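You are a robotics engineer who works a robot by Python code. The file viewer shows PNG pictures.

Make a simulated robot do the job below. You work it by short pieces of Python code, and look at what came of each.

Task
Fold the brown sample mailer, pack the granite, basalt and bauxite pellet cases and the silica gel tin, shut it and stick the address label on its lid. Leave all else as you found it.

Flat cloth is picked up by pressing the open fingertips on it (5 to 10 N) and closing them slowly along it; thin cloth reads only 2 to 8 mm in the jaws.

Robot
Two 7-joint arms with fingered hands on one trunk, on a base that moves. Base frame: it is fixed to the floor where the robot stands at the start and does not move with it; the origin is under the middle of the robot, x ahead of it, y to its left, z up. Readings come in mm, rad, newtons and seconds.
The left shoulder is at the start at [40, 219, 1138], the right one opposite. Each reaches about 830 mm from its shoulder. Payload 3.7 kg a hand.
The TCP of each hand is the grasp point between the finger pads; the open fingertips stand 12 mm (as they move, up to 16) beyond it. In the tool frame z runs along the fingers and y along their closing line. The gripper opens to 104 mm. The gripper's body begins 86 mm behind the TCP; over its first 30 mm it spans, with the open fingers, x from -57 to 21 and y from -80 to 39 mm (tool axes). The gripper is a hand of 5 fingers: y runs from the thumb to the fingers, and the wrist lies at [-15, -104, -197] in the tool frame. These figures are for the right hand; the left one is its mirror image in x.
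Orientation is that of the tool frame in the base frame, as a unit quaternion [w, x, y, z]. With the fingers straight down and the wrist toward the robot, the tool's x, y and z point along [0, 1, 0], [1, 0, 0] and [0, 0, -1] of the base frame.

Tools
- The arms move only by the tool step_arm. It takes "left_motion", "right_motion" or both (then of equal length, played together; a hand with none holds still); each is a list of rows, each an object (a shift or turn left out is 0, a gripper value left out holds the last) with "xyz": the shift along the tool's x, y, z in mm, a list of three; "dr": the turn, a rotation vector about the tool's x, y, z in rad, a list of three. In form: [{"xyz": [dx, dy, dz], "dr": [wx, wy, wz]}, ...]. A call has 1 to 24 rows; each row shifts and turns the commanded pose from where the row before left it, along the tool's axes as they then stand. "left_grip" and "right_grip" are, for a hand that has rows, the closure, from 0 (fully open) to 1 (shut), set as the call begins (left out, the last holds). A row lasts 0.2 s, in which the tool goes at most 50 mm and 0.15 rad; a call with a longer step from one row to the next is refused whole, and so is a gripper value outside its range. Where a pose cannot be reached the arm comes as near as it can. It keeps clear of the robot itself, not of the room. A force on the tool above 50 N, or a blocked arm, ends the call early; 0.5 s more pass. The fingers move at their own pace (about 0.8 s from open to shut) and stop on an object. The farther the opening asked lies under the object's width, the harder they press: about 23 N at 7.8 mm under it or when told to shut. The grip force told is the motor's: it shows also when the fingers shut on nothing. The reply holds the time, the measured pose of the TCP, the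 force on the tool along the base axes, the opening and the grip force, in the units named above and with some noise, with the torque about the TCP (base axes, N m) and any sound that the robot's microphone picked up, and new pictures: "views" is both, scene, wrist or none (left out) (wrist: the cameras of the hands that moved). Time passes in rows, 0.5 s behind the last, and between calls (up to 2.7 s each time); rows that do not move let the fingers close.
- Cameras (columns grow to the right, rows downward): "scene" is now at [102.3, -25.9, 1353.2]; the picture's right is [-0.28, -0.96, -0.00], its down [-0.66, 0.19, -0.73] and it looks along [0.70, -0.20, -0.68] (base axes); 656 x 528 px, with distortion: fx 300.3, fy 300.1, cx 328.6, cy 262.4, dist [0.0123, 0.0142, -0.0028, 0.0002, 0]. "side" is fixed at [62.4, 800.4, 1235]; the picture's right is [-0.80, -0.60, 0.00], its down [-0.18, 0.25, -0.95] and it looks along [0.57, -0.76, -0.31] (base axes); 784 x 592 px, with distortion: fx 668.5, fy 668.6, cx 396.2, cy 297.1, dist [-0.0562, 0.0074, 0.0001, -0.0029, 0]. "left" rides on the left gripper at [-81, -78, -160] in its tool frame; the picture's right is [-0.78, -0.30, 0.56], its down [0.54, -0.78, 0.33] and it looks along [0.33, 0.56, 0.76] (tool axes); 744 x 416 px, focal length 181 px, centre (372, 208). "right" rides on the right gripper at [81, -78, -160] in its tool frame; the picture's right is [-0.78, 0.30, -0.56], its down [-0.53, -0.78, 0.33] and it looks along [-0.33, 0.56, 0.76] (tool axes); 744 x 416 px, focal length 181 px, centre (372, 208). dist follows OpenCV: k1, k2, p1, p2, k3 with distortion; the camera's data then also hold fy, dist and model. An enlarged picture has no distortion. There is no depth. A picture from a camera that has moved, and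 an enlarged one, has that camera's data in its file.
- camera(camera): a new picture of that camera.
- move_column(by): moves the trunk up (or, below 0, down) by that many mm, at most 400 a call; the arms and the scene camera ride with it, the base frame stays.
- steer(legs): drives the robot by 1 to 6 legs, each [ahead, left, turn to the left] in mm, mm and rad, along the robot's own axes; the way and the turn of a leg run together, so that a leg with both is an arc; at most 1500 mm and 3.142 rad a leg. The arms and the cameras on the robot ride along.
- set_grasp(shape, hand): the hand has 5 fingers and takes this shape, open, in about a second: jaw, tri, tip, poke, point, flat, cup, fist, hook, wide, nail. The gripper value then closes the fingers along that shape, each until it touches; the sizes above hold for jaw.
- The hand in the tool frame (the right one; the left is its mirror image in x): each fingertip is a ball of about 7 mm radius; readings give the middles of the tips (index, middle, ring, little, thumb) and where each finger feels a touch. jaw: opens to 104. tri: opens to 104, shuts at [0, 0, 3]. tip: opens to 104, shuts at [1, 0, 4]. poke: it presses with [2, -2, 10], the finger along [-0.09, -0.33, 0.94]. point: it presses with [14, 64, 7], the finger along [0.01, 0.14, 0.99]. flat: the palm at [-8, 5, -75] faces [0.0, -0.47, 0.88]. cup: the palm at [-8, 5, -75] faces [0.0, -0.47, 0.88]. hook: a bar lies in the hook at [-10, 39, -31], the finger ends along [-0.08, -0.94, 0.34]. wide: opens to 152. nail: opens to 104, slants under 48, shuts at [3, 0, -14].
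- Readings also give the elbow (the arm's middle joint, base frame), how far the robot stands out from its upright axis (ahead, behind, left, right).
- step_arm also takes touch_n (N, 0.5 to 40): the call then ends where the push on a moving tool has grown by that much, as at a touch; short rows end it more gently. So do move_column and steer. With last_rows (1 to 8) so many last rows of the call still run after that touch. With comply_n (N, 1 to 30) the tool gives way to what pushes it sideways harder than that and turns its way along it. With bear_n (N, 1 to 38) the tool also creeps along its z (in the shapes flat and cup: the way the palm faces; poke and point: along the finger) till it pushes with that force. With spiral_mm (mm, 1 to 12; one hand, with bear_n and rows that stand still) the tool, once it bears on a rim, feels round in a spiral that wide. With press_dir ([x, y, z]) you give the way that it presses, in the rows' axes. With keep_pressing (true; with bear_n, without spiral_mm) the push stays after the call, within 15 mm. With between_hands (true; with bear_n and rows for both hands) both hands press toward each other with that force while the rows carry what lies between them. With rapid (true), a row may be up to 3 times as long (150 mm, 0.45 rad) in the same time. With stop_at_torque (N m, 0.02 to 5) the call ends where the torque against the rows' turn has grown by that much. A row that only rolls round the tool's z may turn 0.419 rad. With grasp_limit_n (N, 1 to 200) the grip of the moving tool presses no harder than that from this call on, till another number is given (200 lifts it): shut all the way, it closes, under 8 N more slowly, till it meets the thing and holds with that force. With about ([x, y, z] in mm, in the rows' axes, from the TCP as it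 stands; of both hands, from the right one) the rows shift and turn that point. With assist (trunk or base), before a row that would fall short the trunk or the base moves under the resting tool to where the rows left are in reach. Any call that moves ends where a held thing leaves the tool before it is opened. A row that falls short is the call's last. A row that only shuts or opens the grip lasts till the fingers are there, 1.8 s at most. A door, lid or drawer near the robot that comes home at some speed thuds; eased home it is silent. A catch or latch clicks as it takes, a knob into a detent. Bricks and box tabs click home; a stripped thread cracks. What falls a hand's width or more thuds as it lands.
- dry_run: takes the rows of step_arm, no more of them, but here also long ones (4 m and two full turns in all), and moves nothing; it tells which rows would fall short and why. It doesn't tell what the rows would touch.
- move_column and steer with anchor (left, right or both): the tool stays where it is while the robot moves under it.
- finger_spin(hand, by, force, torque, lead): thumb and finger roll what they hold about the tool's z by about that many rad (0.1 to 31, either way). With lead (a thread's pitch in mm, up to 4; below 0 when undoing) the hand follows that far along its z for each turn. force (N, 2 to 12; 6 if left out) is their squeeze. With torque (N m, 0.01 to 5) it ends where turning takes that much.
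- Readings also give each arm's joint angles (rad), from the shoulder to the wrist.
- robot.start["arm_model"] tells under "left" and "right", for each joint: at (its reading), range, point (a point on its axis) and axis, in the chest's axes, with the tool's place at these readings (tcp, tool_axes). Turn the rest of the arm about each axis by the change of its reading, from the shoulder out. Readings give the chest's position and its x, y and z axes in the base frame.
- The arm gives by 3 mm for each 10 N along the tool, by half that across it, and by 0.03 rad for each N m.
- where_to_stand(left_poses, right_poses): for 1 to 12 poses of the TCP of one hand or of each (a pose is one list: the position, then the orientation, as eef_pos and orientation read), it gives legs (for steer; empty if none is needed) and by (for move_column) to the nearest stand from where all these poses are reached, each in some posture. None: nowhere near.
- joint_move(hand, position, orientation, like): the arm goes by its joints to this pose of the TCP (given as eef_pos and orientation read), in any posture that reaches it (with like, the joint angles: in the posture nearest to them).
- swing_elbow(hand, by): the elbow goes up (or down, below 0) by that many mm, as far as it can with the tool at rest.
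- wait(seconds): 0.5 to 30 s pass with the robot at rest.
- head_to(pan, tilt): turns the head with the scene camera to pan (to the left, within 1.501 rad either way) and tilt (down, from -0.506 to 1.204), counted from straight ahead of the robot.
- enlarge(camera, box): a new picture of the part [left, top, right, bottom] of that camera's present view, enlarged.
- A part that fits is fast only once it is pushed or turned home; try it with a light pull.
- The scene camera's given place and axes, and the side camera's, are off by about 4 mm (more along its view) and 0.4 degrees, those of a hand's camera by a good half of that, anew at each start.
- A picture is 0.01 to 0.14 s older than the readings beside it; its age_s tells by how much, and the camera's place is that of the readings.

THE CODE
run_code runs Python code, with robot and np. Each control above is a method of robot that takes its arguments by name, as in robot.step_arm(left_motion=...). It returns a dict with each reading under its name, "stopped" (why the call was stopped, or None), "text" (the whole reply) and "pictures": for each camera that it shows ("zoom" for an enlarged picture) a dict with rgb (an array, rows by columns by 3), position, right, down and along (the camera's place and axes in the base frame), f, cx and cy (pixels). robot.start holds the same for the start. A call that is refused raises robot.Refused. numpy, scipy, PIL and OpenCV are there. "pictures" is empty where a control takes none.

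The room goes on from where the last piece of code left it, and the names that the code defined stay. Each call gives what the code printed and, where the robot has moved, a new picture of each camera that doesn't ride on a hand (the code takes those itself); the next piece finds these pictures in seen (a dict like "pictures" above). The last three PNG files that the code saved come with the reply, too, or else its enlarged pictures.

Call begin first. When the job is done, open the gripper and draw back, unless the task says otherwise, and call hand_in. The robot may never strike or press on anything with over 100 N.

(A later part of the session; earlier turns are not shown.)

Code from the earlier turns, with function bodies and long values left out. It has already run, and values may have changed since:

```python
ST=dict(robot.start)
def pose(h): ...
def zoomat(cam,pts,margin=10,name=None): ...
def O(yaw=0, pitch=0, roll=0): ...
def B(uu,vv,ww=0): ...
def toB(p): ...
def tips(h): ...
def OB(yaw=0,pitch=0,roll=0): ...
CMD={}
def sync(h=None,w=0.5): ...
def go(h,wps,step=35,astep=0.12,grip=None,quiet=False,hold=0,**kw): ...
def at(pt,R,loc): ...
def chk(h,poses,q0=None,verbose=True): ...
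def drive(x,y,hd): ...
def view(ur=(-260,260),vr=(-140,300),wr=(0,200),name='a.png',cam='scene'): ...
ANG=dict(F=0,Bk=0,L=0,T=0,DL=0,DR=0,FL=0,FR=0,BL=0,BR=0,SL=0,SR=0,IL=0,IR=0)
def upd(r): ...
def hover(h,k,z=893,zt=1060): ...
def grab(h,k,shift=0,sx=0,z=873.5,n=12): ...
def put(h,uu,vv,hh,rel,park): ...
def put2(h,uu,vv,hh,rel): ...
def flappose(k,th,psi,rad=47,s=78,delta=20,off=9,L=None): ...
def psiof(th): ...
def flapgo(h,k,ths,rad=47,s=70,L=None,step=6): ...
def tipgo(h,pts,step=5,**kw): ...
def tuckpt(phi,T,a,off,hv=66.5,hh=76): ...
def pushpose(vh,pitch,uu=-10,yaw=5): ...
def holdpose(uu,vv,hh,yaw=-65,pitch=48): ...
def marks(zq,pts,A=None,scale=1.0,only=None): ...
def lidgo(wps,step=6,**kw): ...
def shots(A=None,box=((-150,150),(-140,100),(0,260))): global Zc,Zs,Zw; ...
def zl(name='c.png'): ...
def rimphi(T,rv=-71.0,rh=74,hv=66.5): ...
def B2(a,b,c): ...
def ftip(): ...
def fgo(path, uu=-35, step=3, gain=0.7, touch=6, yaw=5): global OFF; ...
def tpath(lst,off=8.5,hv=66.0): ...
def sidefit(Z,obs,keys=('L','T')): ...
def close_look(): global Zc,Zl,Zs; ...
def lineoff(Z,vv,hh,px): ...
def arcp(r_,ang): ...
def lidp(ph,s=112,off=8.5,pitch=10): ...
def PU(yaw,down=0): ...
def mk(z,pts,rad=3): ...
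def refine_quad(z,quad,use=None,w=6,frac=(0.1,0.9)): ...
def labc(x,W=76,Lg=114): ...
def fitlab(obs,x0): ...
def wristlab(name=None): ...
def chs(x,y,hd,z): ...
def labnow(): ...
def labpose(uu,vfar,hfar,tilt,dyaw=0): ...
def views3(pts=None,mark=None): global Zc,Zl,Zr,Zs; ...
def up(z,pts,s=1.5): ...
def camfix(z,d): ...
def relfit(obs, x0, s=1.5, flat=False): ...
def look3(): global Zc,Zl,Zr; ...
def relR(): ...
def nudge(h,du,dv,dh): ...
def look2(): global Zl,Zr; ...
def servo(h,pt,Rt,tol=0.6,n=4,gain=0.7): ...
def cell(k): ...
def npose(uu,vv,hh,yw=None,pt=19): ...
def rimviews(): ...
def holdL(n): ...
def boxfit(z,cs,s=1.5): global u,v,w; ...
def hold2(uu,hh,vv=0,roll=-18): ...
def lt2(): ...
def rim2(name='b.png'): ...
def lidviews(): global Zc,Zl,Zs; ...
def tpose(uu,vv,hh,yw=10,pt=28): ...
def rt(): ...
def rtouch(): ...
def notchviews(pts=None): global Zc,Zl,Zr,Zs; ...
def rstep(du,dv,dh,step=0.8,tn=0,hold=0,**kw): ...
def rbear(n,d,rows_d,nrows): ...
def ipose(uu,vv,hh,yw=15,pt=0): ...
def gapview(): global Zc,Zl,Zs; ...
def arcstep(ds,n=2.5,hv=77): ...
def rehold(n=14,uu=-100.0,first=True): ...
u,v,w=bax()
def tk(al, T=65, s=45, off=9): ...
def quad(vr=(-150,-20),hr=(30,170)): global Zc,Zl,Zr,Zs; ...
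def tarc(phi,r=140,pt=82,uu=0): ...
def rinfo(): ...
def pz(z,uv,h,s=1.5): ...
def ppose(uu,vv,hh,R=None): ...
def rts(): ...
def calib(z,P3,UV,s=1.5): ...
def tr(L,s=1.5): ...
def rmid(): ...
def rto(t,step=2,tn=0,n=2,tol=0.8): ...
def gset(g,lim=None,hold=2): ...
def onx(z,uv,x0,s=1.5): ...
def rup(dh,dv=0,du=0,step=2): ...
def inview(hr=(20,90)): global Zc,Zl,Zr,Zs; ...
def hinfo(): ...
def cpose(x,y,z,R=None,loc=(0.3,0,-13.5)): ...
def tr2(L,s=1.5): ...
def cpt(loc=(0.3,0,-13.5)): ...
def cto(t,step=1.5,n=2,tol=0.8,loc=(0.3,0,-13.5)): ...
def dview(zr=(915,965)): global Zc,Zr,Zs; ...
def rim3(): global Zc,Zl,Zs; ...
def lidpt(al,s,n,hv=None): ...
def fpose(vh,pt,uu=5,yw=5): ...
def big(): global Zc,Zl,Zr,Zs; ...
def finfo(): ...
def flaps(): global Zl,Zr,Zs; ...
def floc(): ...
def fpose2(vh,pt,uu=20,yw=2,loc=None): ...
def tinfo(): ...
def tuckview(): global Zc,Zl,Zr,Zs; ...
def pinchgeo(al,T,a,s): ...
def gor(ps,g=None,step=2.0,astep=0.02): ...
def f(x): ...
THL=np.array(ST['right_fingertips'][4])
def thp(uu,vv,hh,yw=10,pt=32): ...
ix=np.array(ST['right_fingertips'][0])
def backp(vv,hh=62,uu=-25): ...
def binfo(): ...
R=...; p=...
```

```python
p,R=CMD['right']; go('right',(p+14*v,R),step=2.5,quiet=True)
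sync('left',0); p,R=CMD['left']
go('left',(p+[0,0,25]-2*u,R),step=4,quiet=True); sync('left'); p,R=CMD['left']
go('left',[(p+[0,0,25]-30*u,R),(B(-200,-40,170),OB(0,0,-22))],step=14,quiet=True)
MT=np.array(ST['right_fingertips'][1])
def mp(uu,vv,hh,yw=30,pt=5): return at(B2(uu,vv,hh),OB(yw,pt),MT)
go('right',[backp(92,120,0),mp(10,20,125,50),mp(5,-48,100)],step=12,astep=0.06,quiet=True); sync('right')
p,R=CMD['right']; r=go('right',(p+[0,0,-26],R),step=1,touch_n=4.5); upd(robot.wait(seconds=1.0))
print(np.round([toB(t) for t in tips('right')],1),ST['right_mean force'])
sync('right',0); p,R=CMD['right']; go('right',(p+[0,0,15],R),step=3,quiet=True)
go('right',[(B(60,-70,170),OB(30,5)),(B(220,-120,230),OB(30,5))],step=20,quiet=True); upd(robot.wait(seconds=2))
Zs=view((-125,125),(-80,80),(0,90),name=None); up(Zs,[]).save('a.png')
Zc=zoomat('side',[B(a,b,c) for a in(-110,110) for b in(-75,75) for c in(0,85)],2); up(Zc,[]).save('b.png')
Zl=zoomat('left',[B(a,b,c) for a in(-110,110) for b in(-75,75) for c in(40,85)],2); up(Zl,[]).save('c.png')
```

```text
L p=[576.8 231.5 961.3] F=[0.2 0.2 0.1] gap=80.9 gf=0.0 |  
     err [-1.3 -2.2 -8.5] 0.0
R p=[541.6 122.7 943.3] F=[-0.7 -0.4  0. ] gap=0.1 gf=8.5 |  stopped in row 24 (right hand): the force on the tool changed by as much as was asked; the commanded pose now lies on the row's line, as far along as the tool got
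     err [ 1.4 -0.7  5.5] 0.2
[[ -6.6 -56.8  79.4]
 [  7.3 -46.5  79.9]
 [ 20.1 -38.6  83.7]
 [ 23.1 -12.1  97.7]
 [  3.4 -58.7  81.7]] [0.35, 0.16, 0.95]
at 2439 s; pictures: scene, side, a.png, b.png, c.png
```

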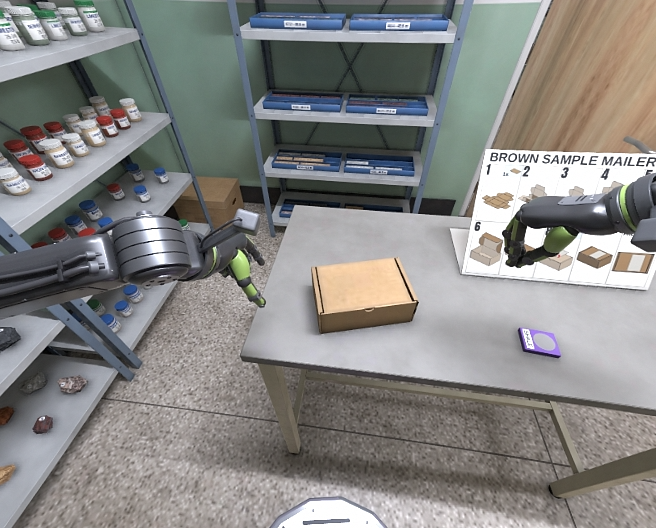

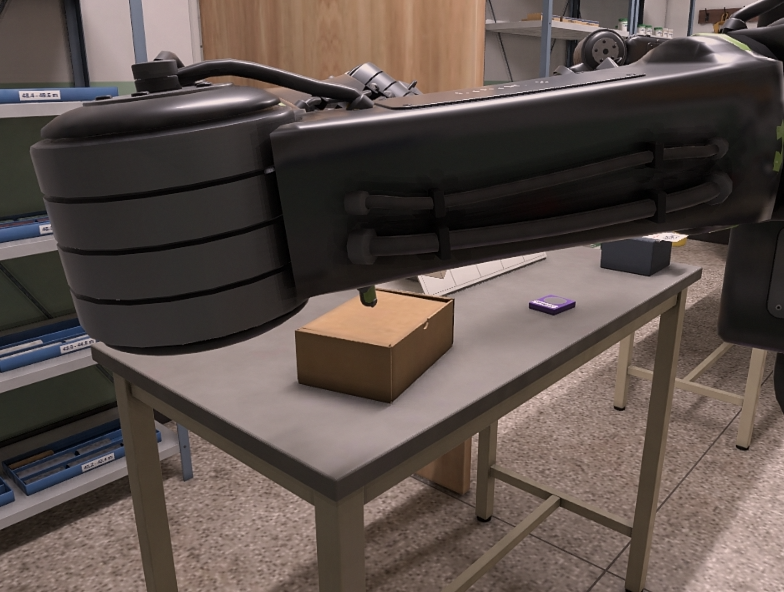

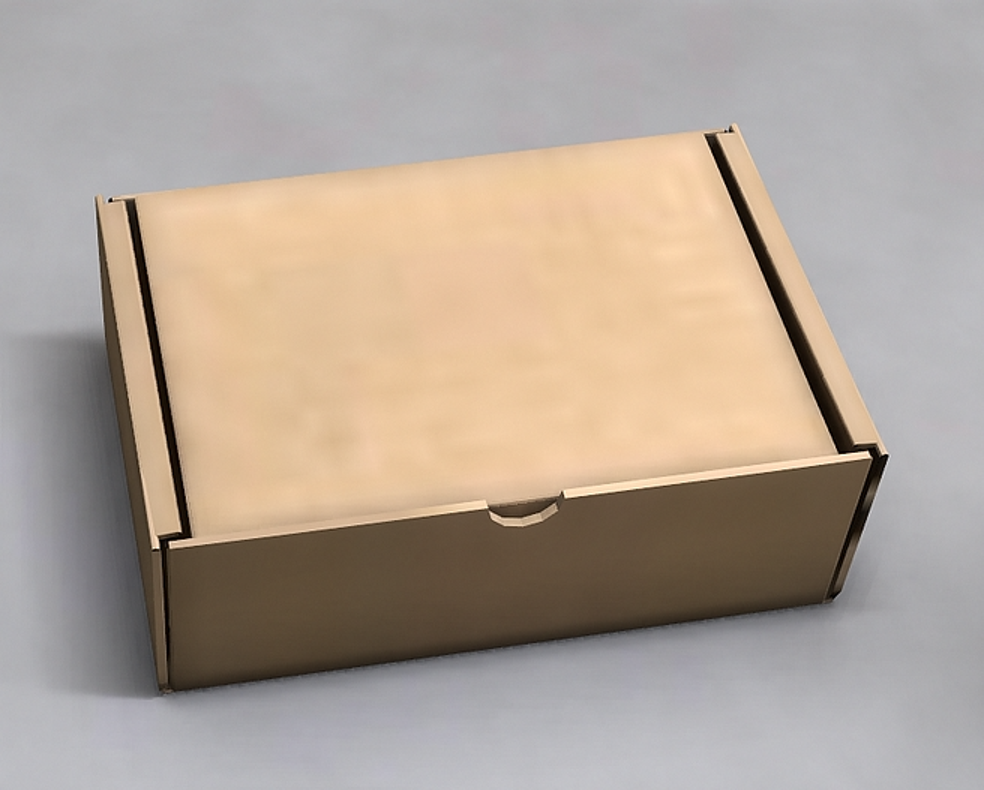

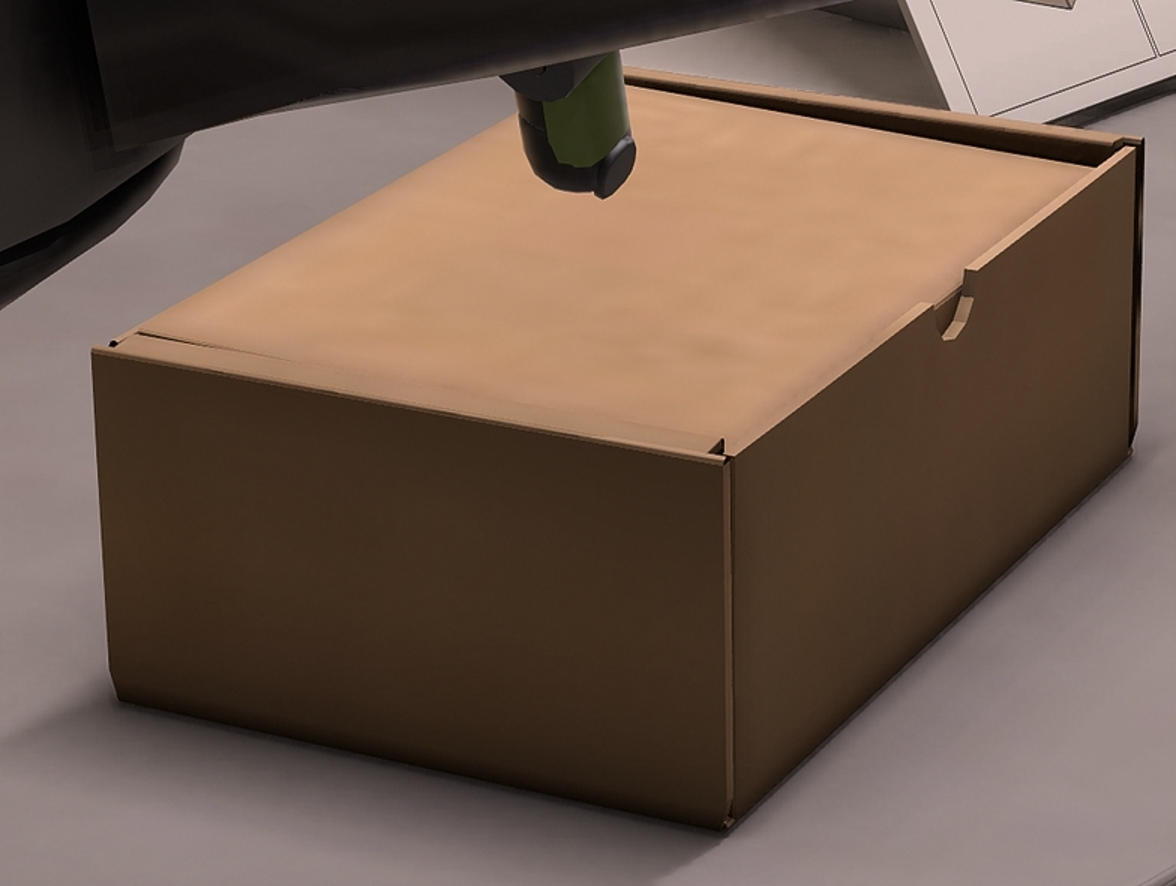

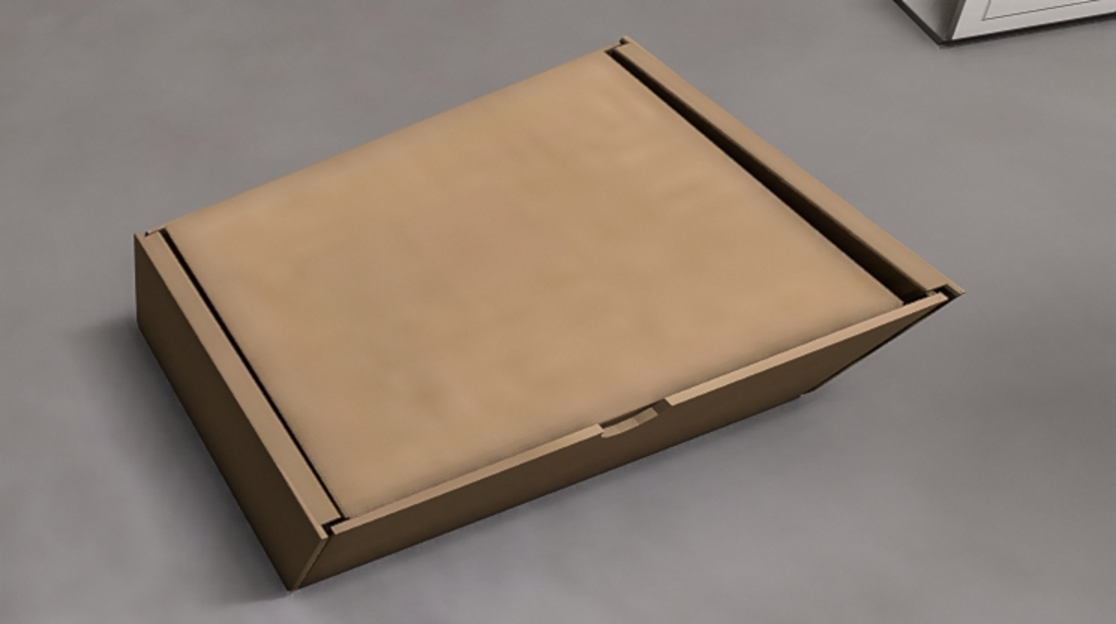

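```python
boxfit(Zs,{'FL':(153,549),'FR':(889,456),'BL':(95,197),'BR':(737,123)})
ANG.update(F=90.5,Bk=91,L=91,T=88)
go('left',[(np.array([470,350,1100.]),O(8,0,-5))],step=20,astep=0.06,quiet=True)
go('right',[(np.array([510,-10,1100.]),O(70,0,0))],step=20,astep=0.07,quiet=True,grip=0.3)
upd(robot.set_grasp(shape='tip',hand='right')); sync()
r=upd(robot.steer(legs=[[-60.,-40.,float(np.radians(-9.7))]])); print(ST['robot x, y, heading']); sync()
drive(-14,-180,-5.33)
z=zoomat('scene',[(x,y,zz) for x,y in((690,-380),(660,-550)) for zz in(865,965)],4); up(z,[]).save('a.png')
drive(-14,-320,-5.33); print(pose('right')[0])
```

```text
[-1.1 -3.  -0.1] [-1.1  0.3  0.3 -1.8  1.3  0.3 -0.3  1.6] {'c': array([594.507, 129.714, 860.   ]), 'yaw': np.float64(11.239374701622276)}
[-9.0, 137.9, -0.095]
L p=[ 426.8  -71.  1100.9] F=[0.4 0.  1.4] gap=80.8 gf=0.1 | R p=[ 408.2 -428.8 1097.7] F=[-0.8  1.2  0.1] gap=96.4 gf=0.1 |  
[-10.1, -168.3, -0.085] [-8.7, -170.1, 1217.2] [506.0, 303.0, 510.0, 574.0]
L p=[ 423.9 -224.1 1101.9] F=[ 0.   0.4 -0.5] gap=80.8 gf=0.0 | R p=[ 404.  -584.1 1098.5] F=[0.4 0.1 0.3] gap=96.4 gf=0.0 |  
[-6.7, -321.4, -0.095] [-12.0, -322.7, 1216.6] [507.0, 302.0, 509.0, 574.0]
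[ 403.2 -582.  1098.6]
at 2458 s; pictures: scene, side, a.png
```

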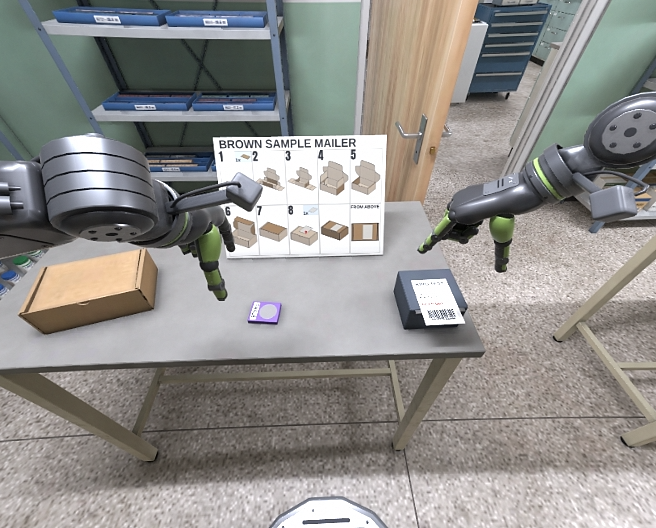

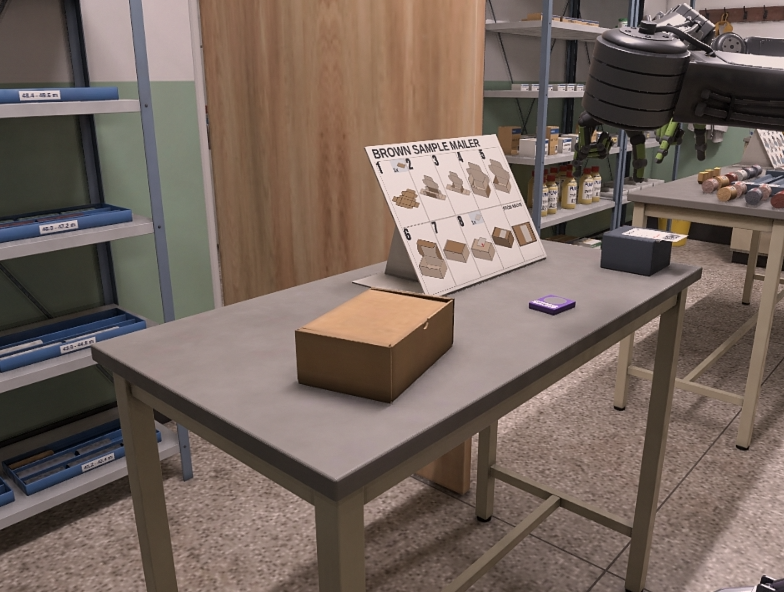

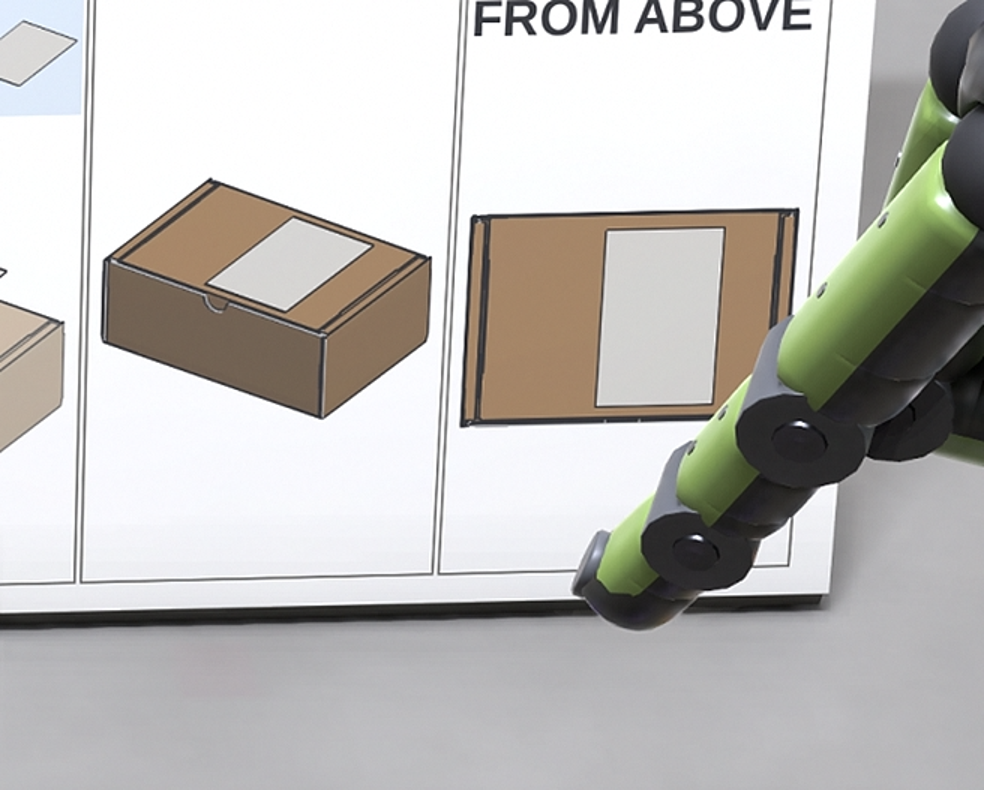

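```python
RD=O(86.7,0.6,-3); TL=(0.0,0,3.6)
go('right',[cpose(392,-598,1000,loc=TL)],step=14,astep=0.05,grip=0.12,grasp_limit_n=2.5,quiet=True)
go('right',[cpose(394.8,-600,955,loc=TL)],step=6,quiet=True); sync('right')
cto([394.8,-600.1,933.6],step=2.5,n=3,tol=0.7,loc=TL)
print(np.round(tips('right')[[0,4]],1))
dview()
```

```text
[ 394.6 -599.   932.9] [-0.37, 0.31, 0.03] 92.8 0.1
[ 394.6 -599.5  932.7] [0.01, -0.06, 0.32] 92.8 0.1
[ 394.7 -600.   933.9] [-0.13, -0.49, -0.04] 92.8 0.1
[[ 397.7 -546.4  933.8]
 [ 391.9 -653.8  933.6]]
at 2470 s; pictures: scene, side, a.png, b.png
```

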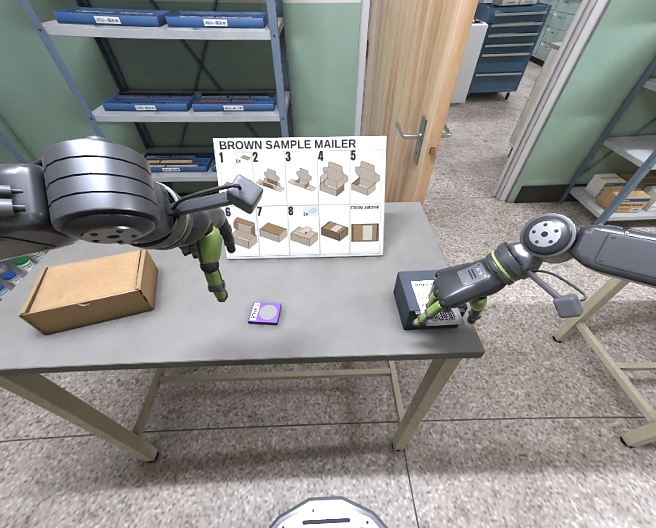

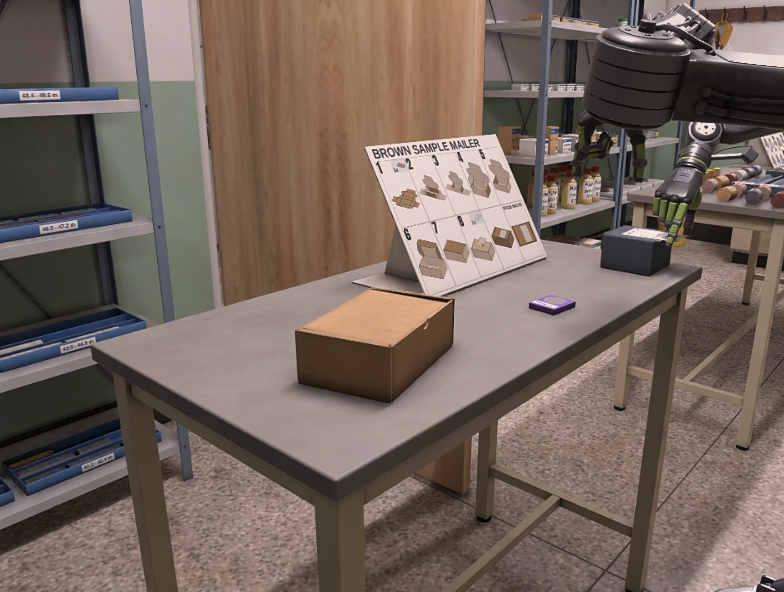

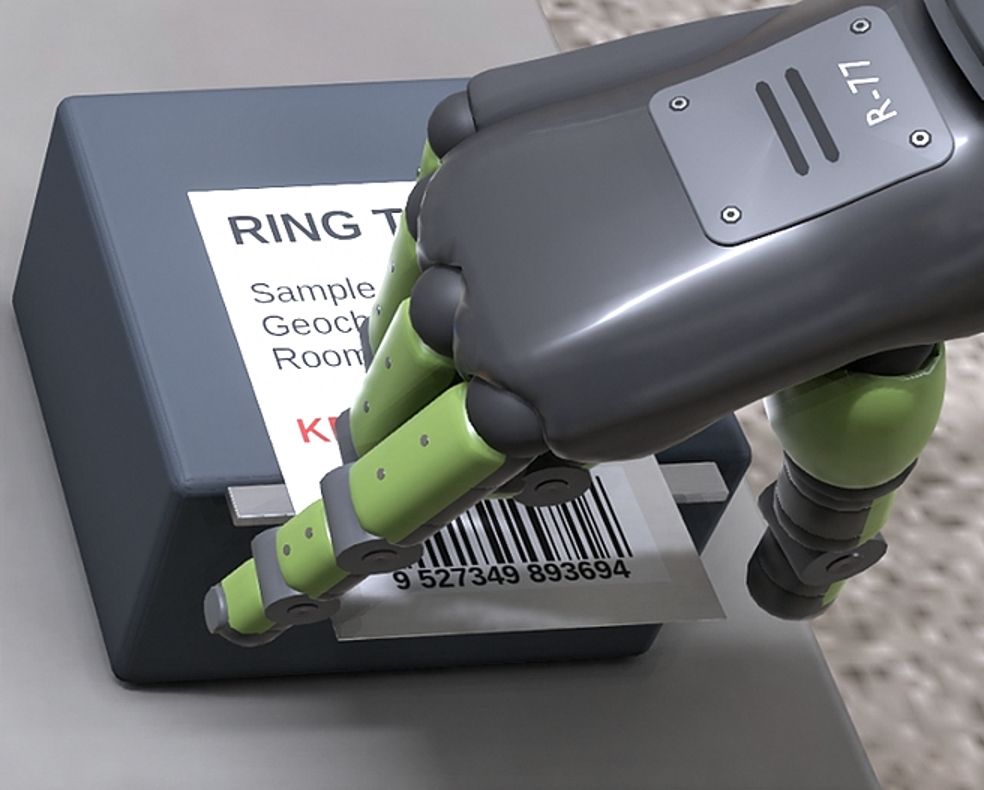

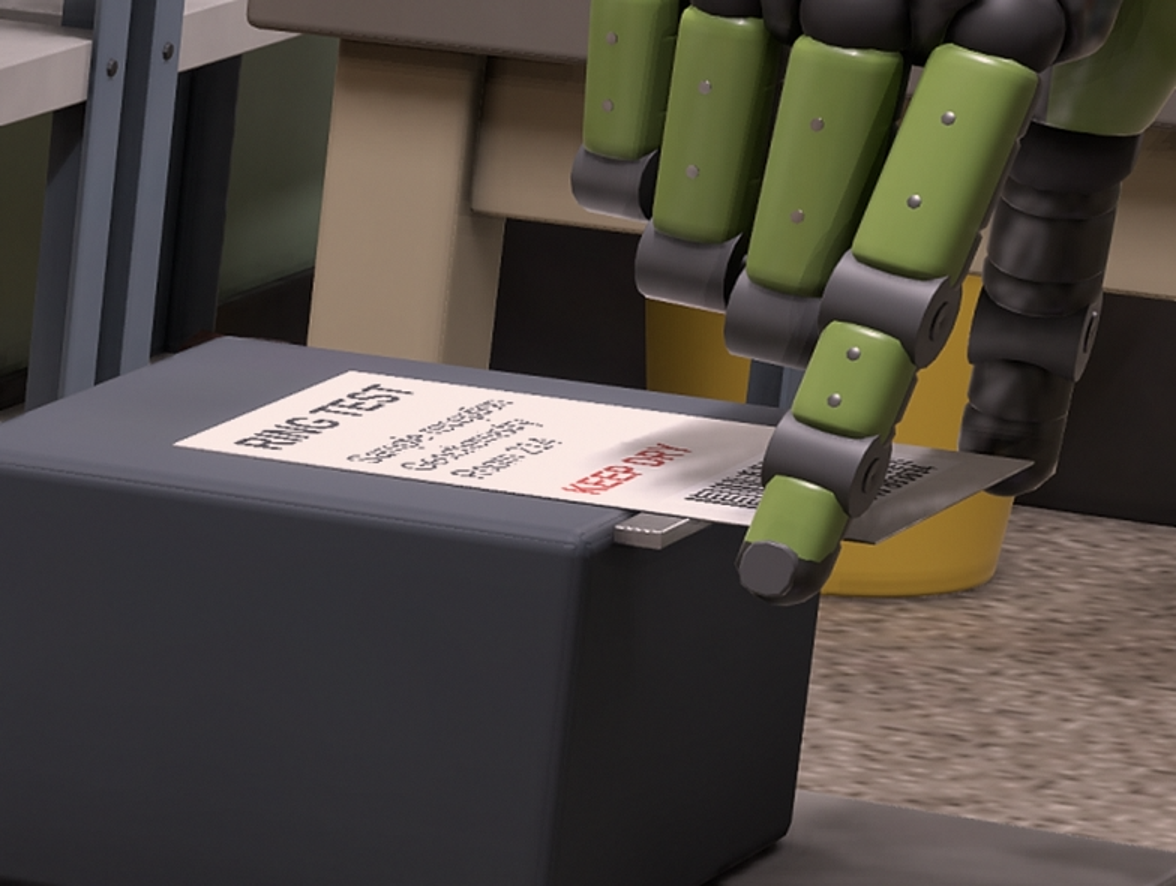

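```python
gset(0.22,2.0)
dview()
for nm,L in [('near-left',[(Zs,(339,640)),(Zc,(875,542))]),('near-right',[(Zs,(725,617)),(Zc,(1033,461))])]: print(nm,tr2(L))
print(np.round(tips('right')[[0,4]],1))
z=zoomat('side',[(x,y,zz) for x in(372,420) for y in(-650,-545) for zz in(922,950)],0); up(z,[]).save('c.png'); Zc2=z
```

```text
grip 0.22 gap 81.3 gf 0.0 [ 631.5 -326.2   74.1  724.  -350.8   73.7] None None
near-left (array([ 384.3, -556.7,  937.9]), [0.2, 0.2])
near-right (array([ 379.8, -632.1,  938.2]), [0.1, 0.1])
[[ 397.6 -553.3  934.1]
 [ 391.6 -648.8  933.7]]
at 2471 s; pictures: scene, side, a.png, b.png, c.png
```

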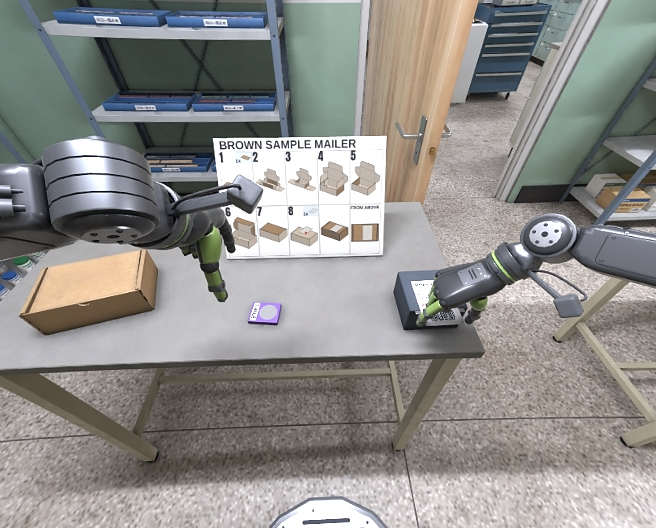

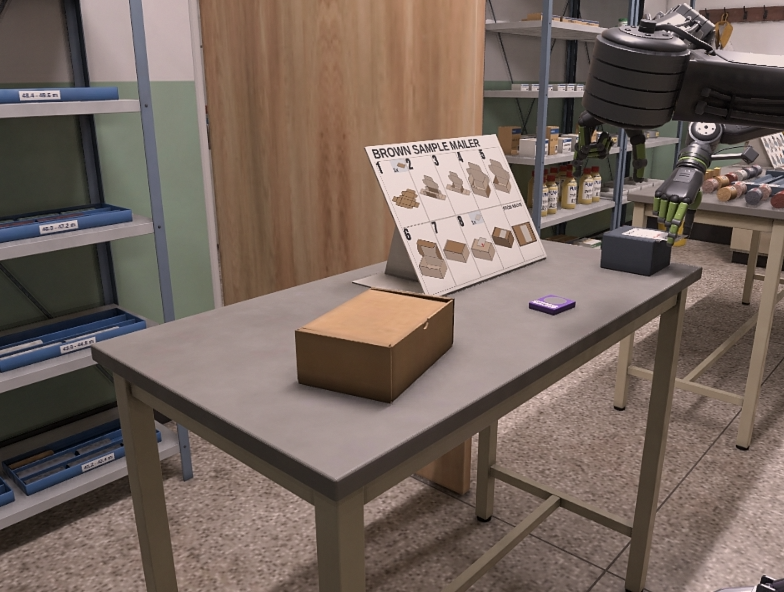

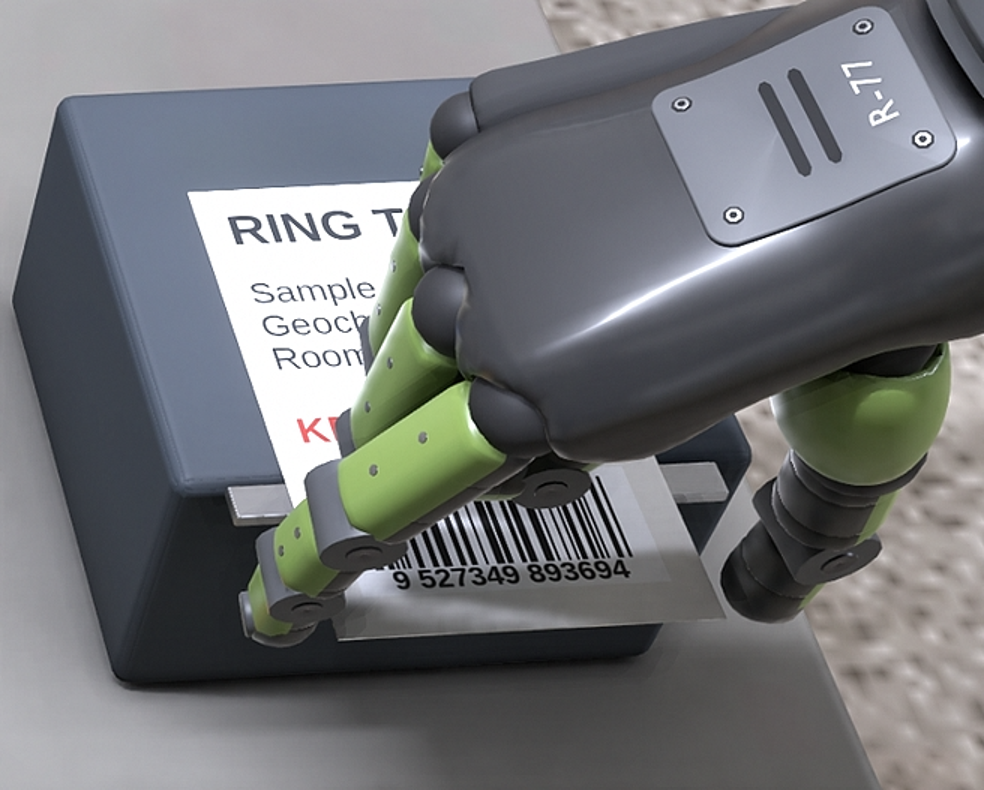

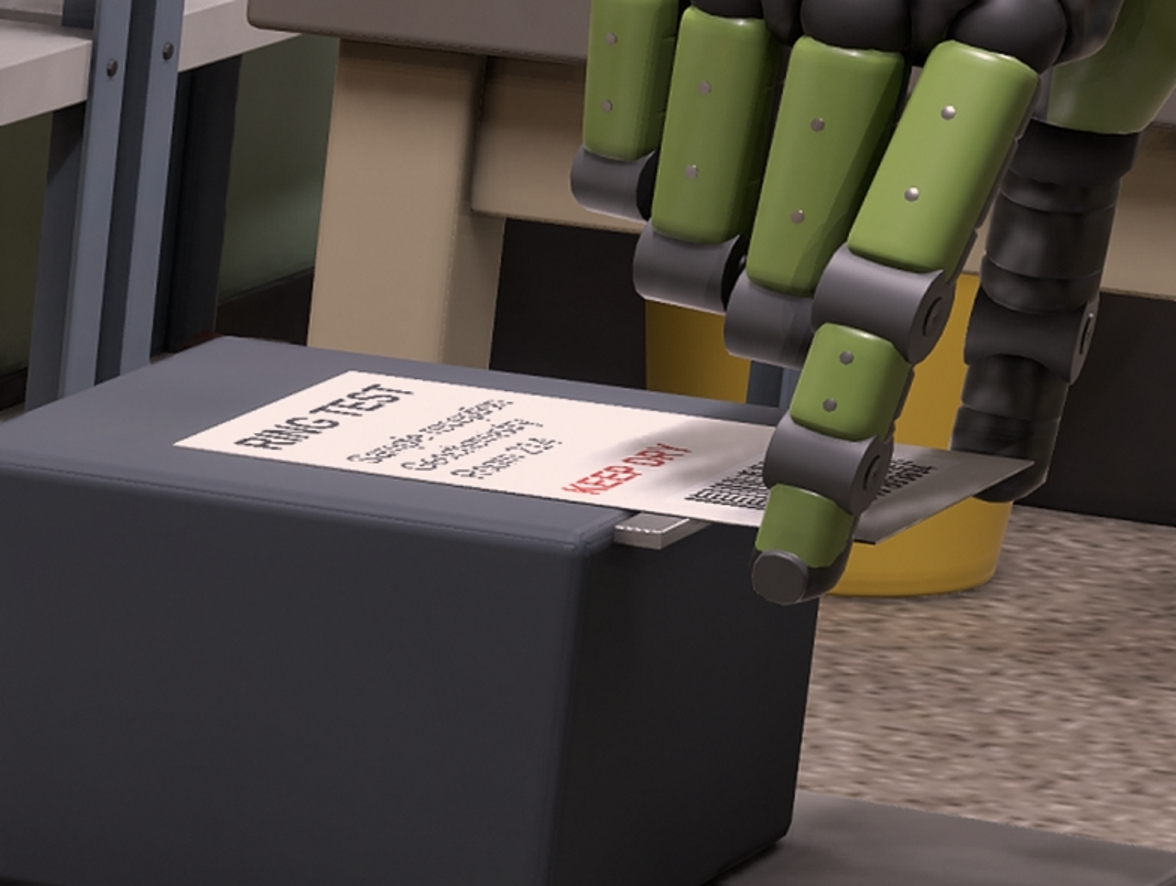

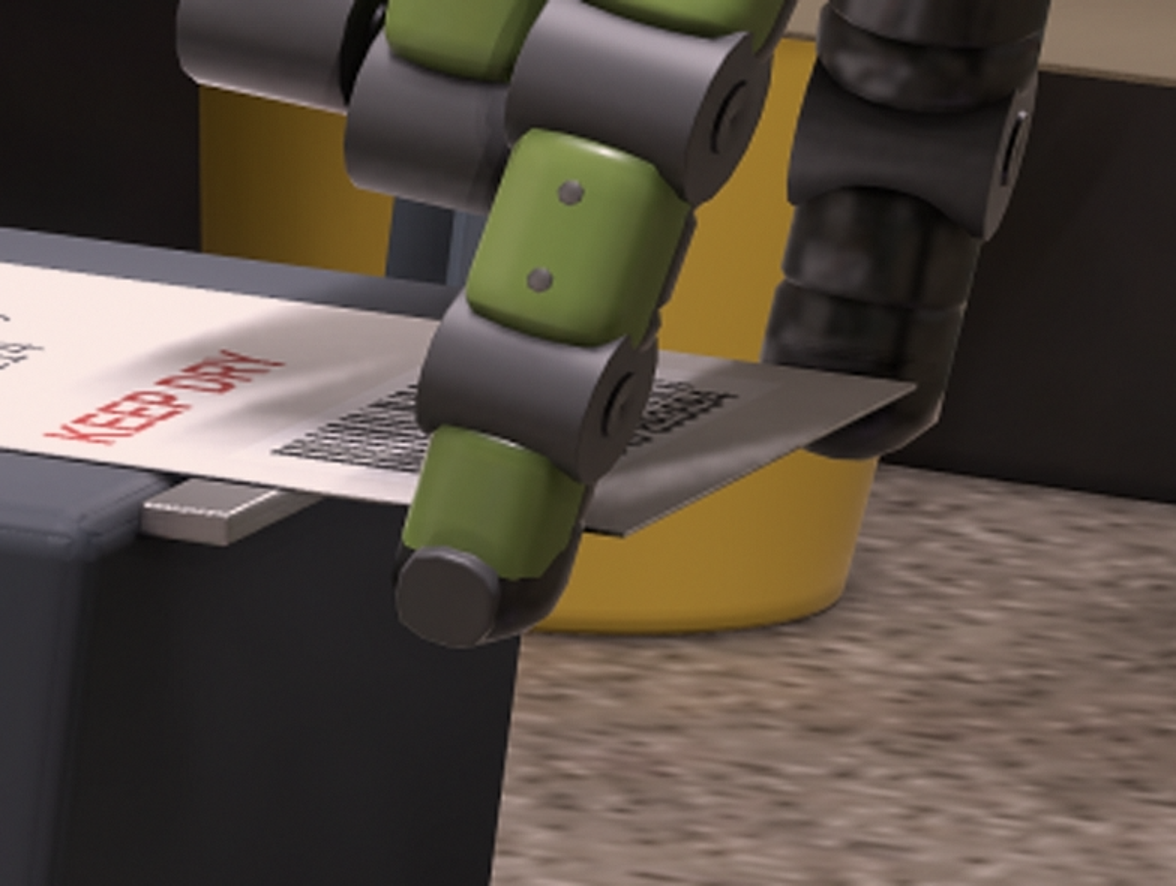

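```python
gset(0.34,2.0,hold=4)
for k in range(3):
    ST.pop('right_touch',None); upd(robot.wait(seconds=1.0)); print(ST['right_finger_gap'],ST['right_grasp_force'],ST.get('right_touch'),[ST['right_fingertips'][i] for i in(0,4)])
dview()
```

```text
grip 0.34 gap 64.9 gf 0.6 [ 637.8 -328.3   73.8  715.7 -347.8   73.5] [(0, [5.6, -1.3, 1.5]), (4, [-2.5, -1.0, 26.4])] None
64.7 0.6 [[0.0, 34.7, 2.1], None, None, None, [-0.6, -36.7, -24.7]] [[0.2, 40.4, 4.1], [-0.7, -39.9, 3.4]]
64.7 0.5 [[0.3, 34.8, 1.2], None, None, None, [-0.5, -36.5, -24.0]] [[0.2, 40.4, 4.1], [-0.7, -39.9, 3.4]]
64.7 0.9 [[0.0, 35.3, 2.0], None, None, None, [0.2, -36.7, -24.7]] [[0.2, 40.4, 4.1], [-0.7, -39.9, 3.4]]
at 2476 s; pictures: scene, side, a.png, b.png
```

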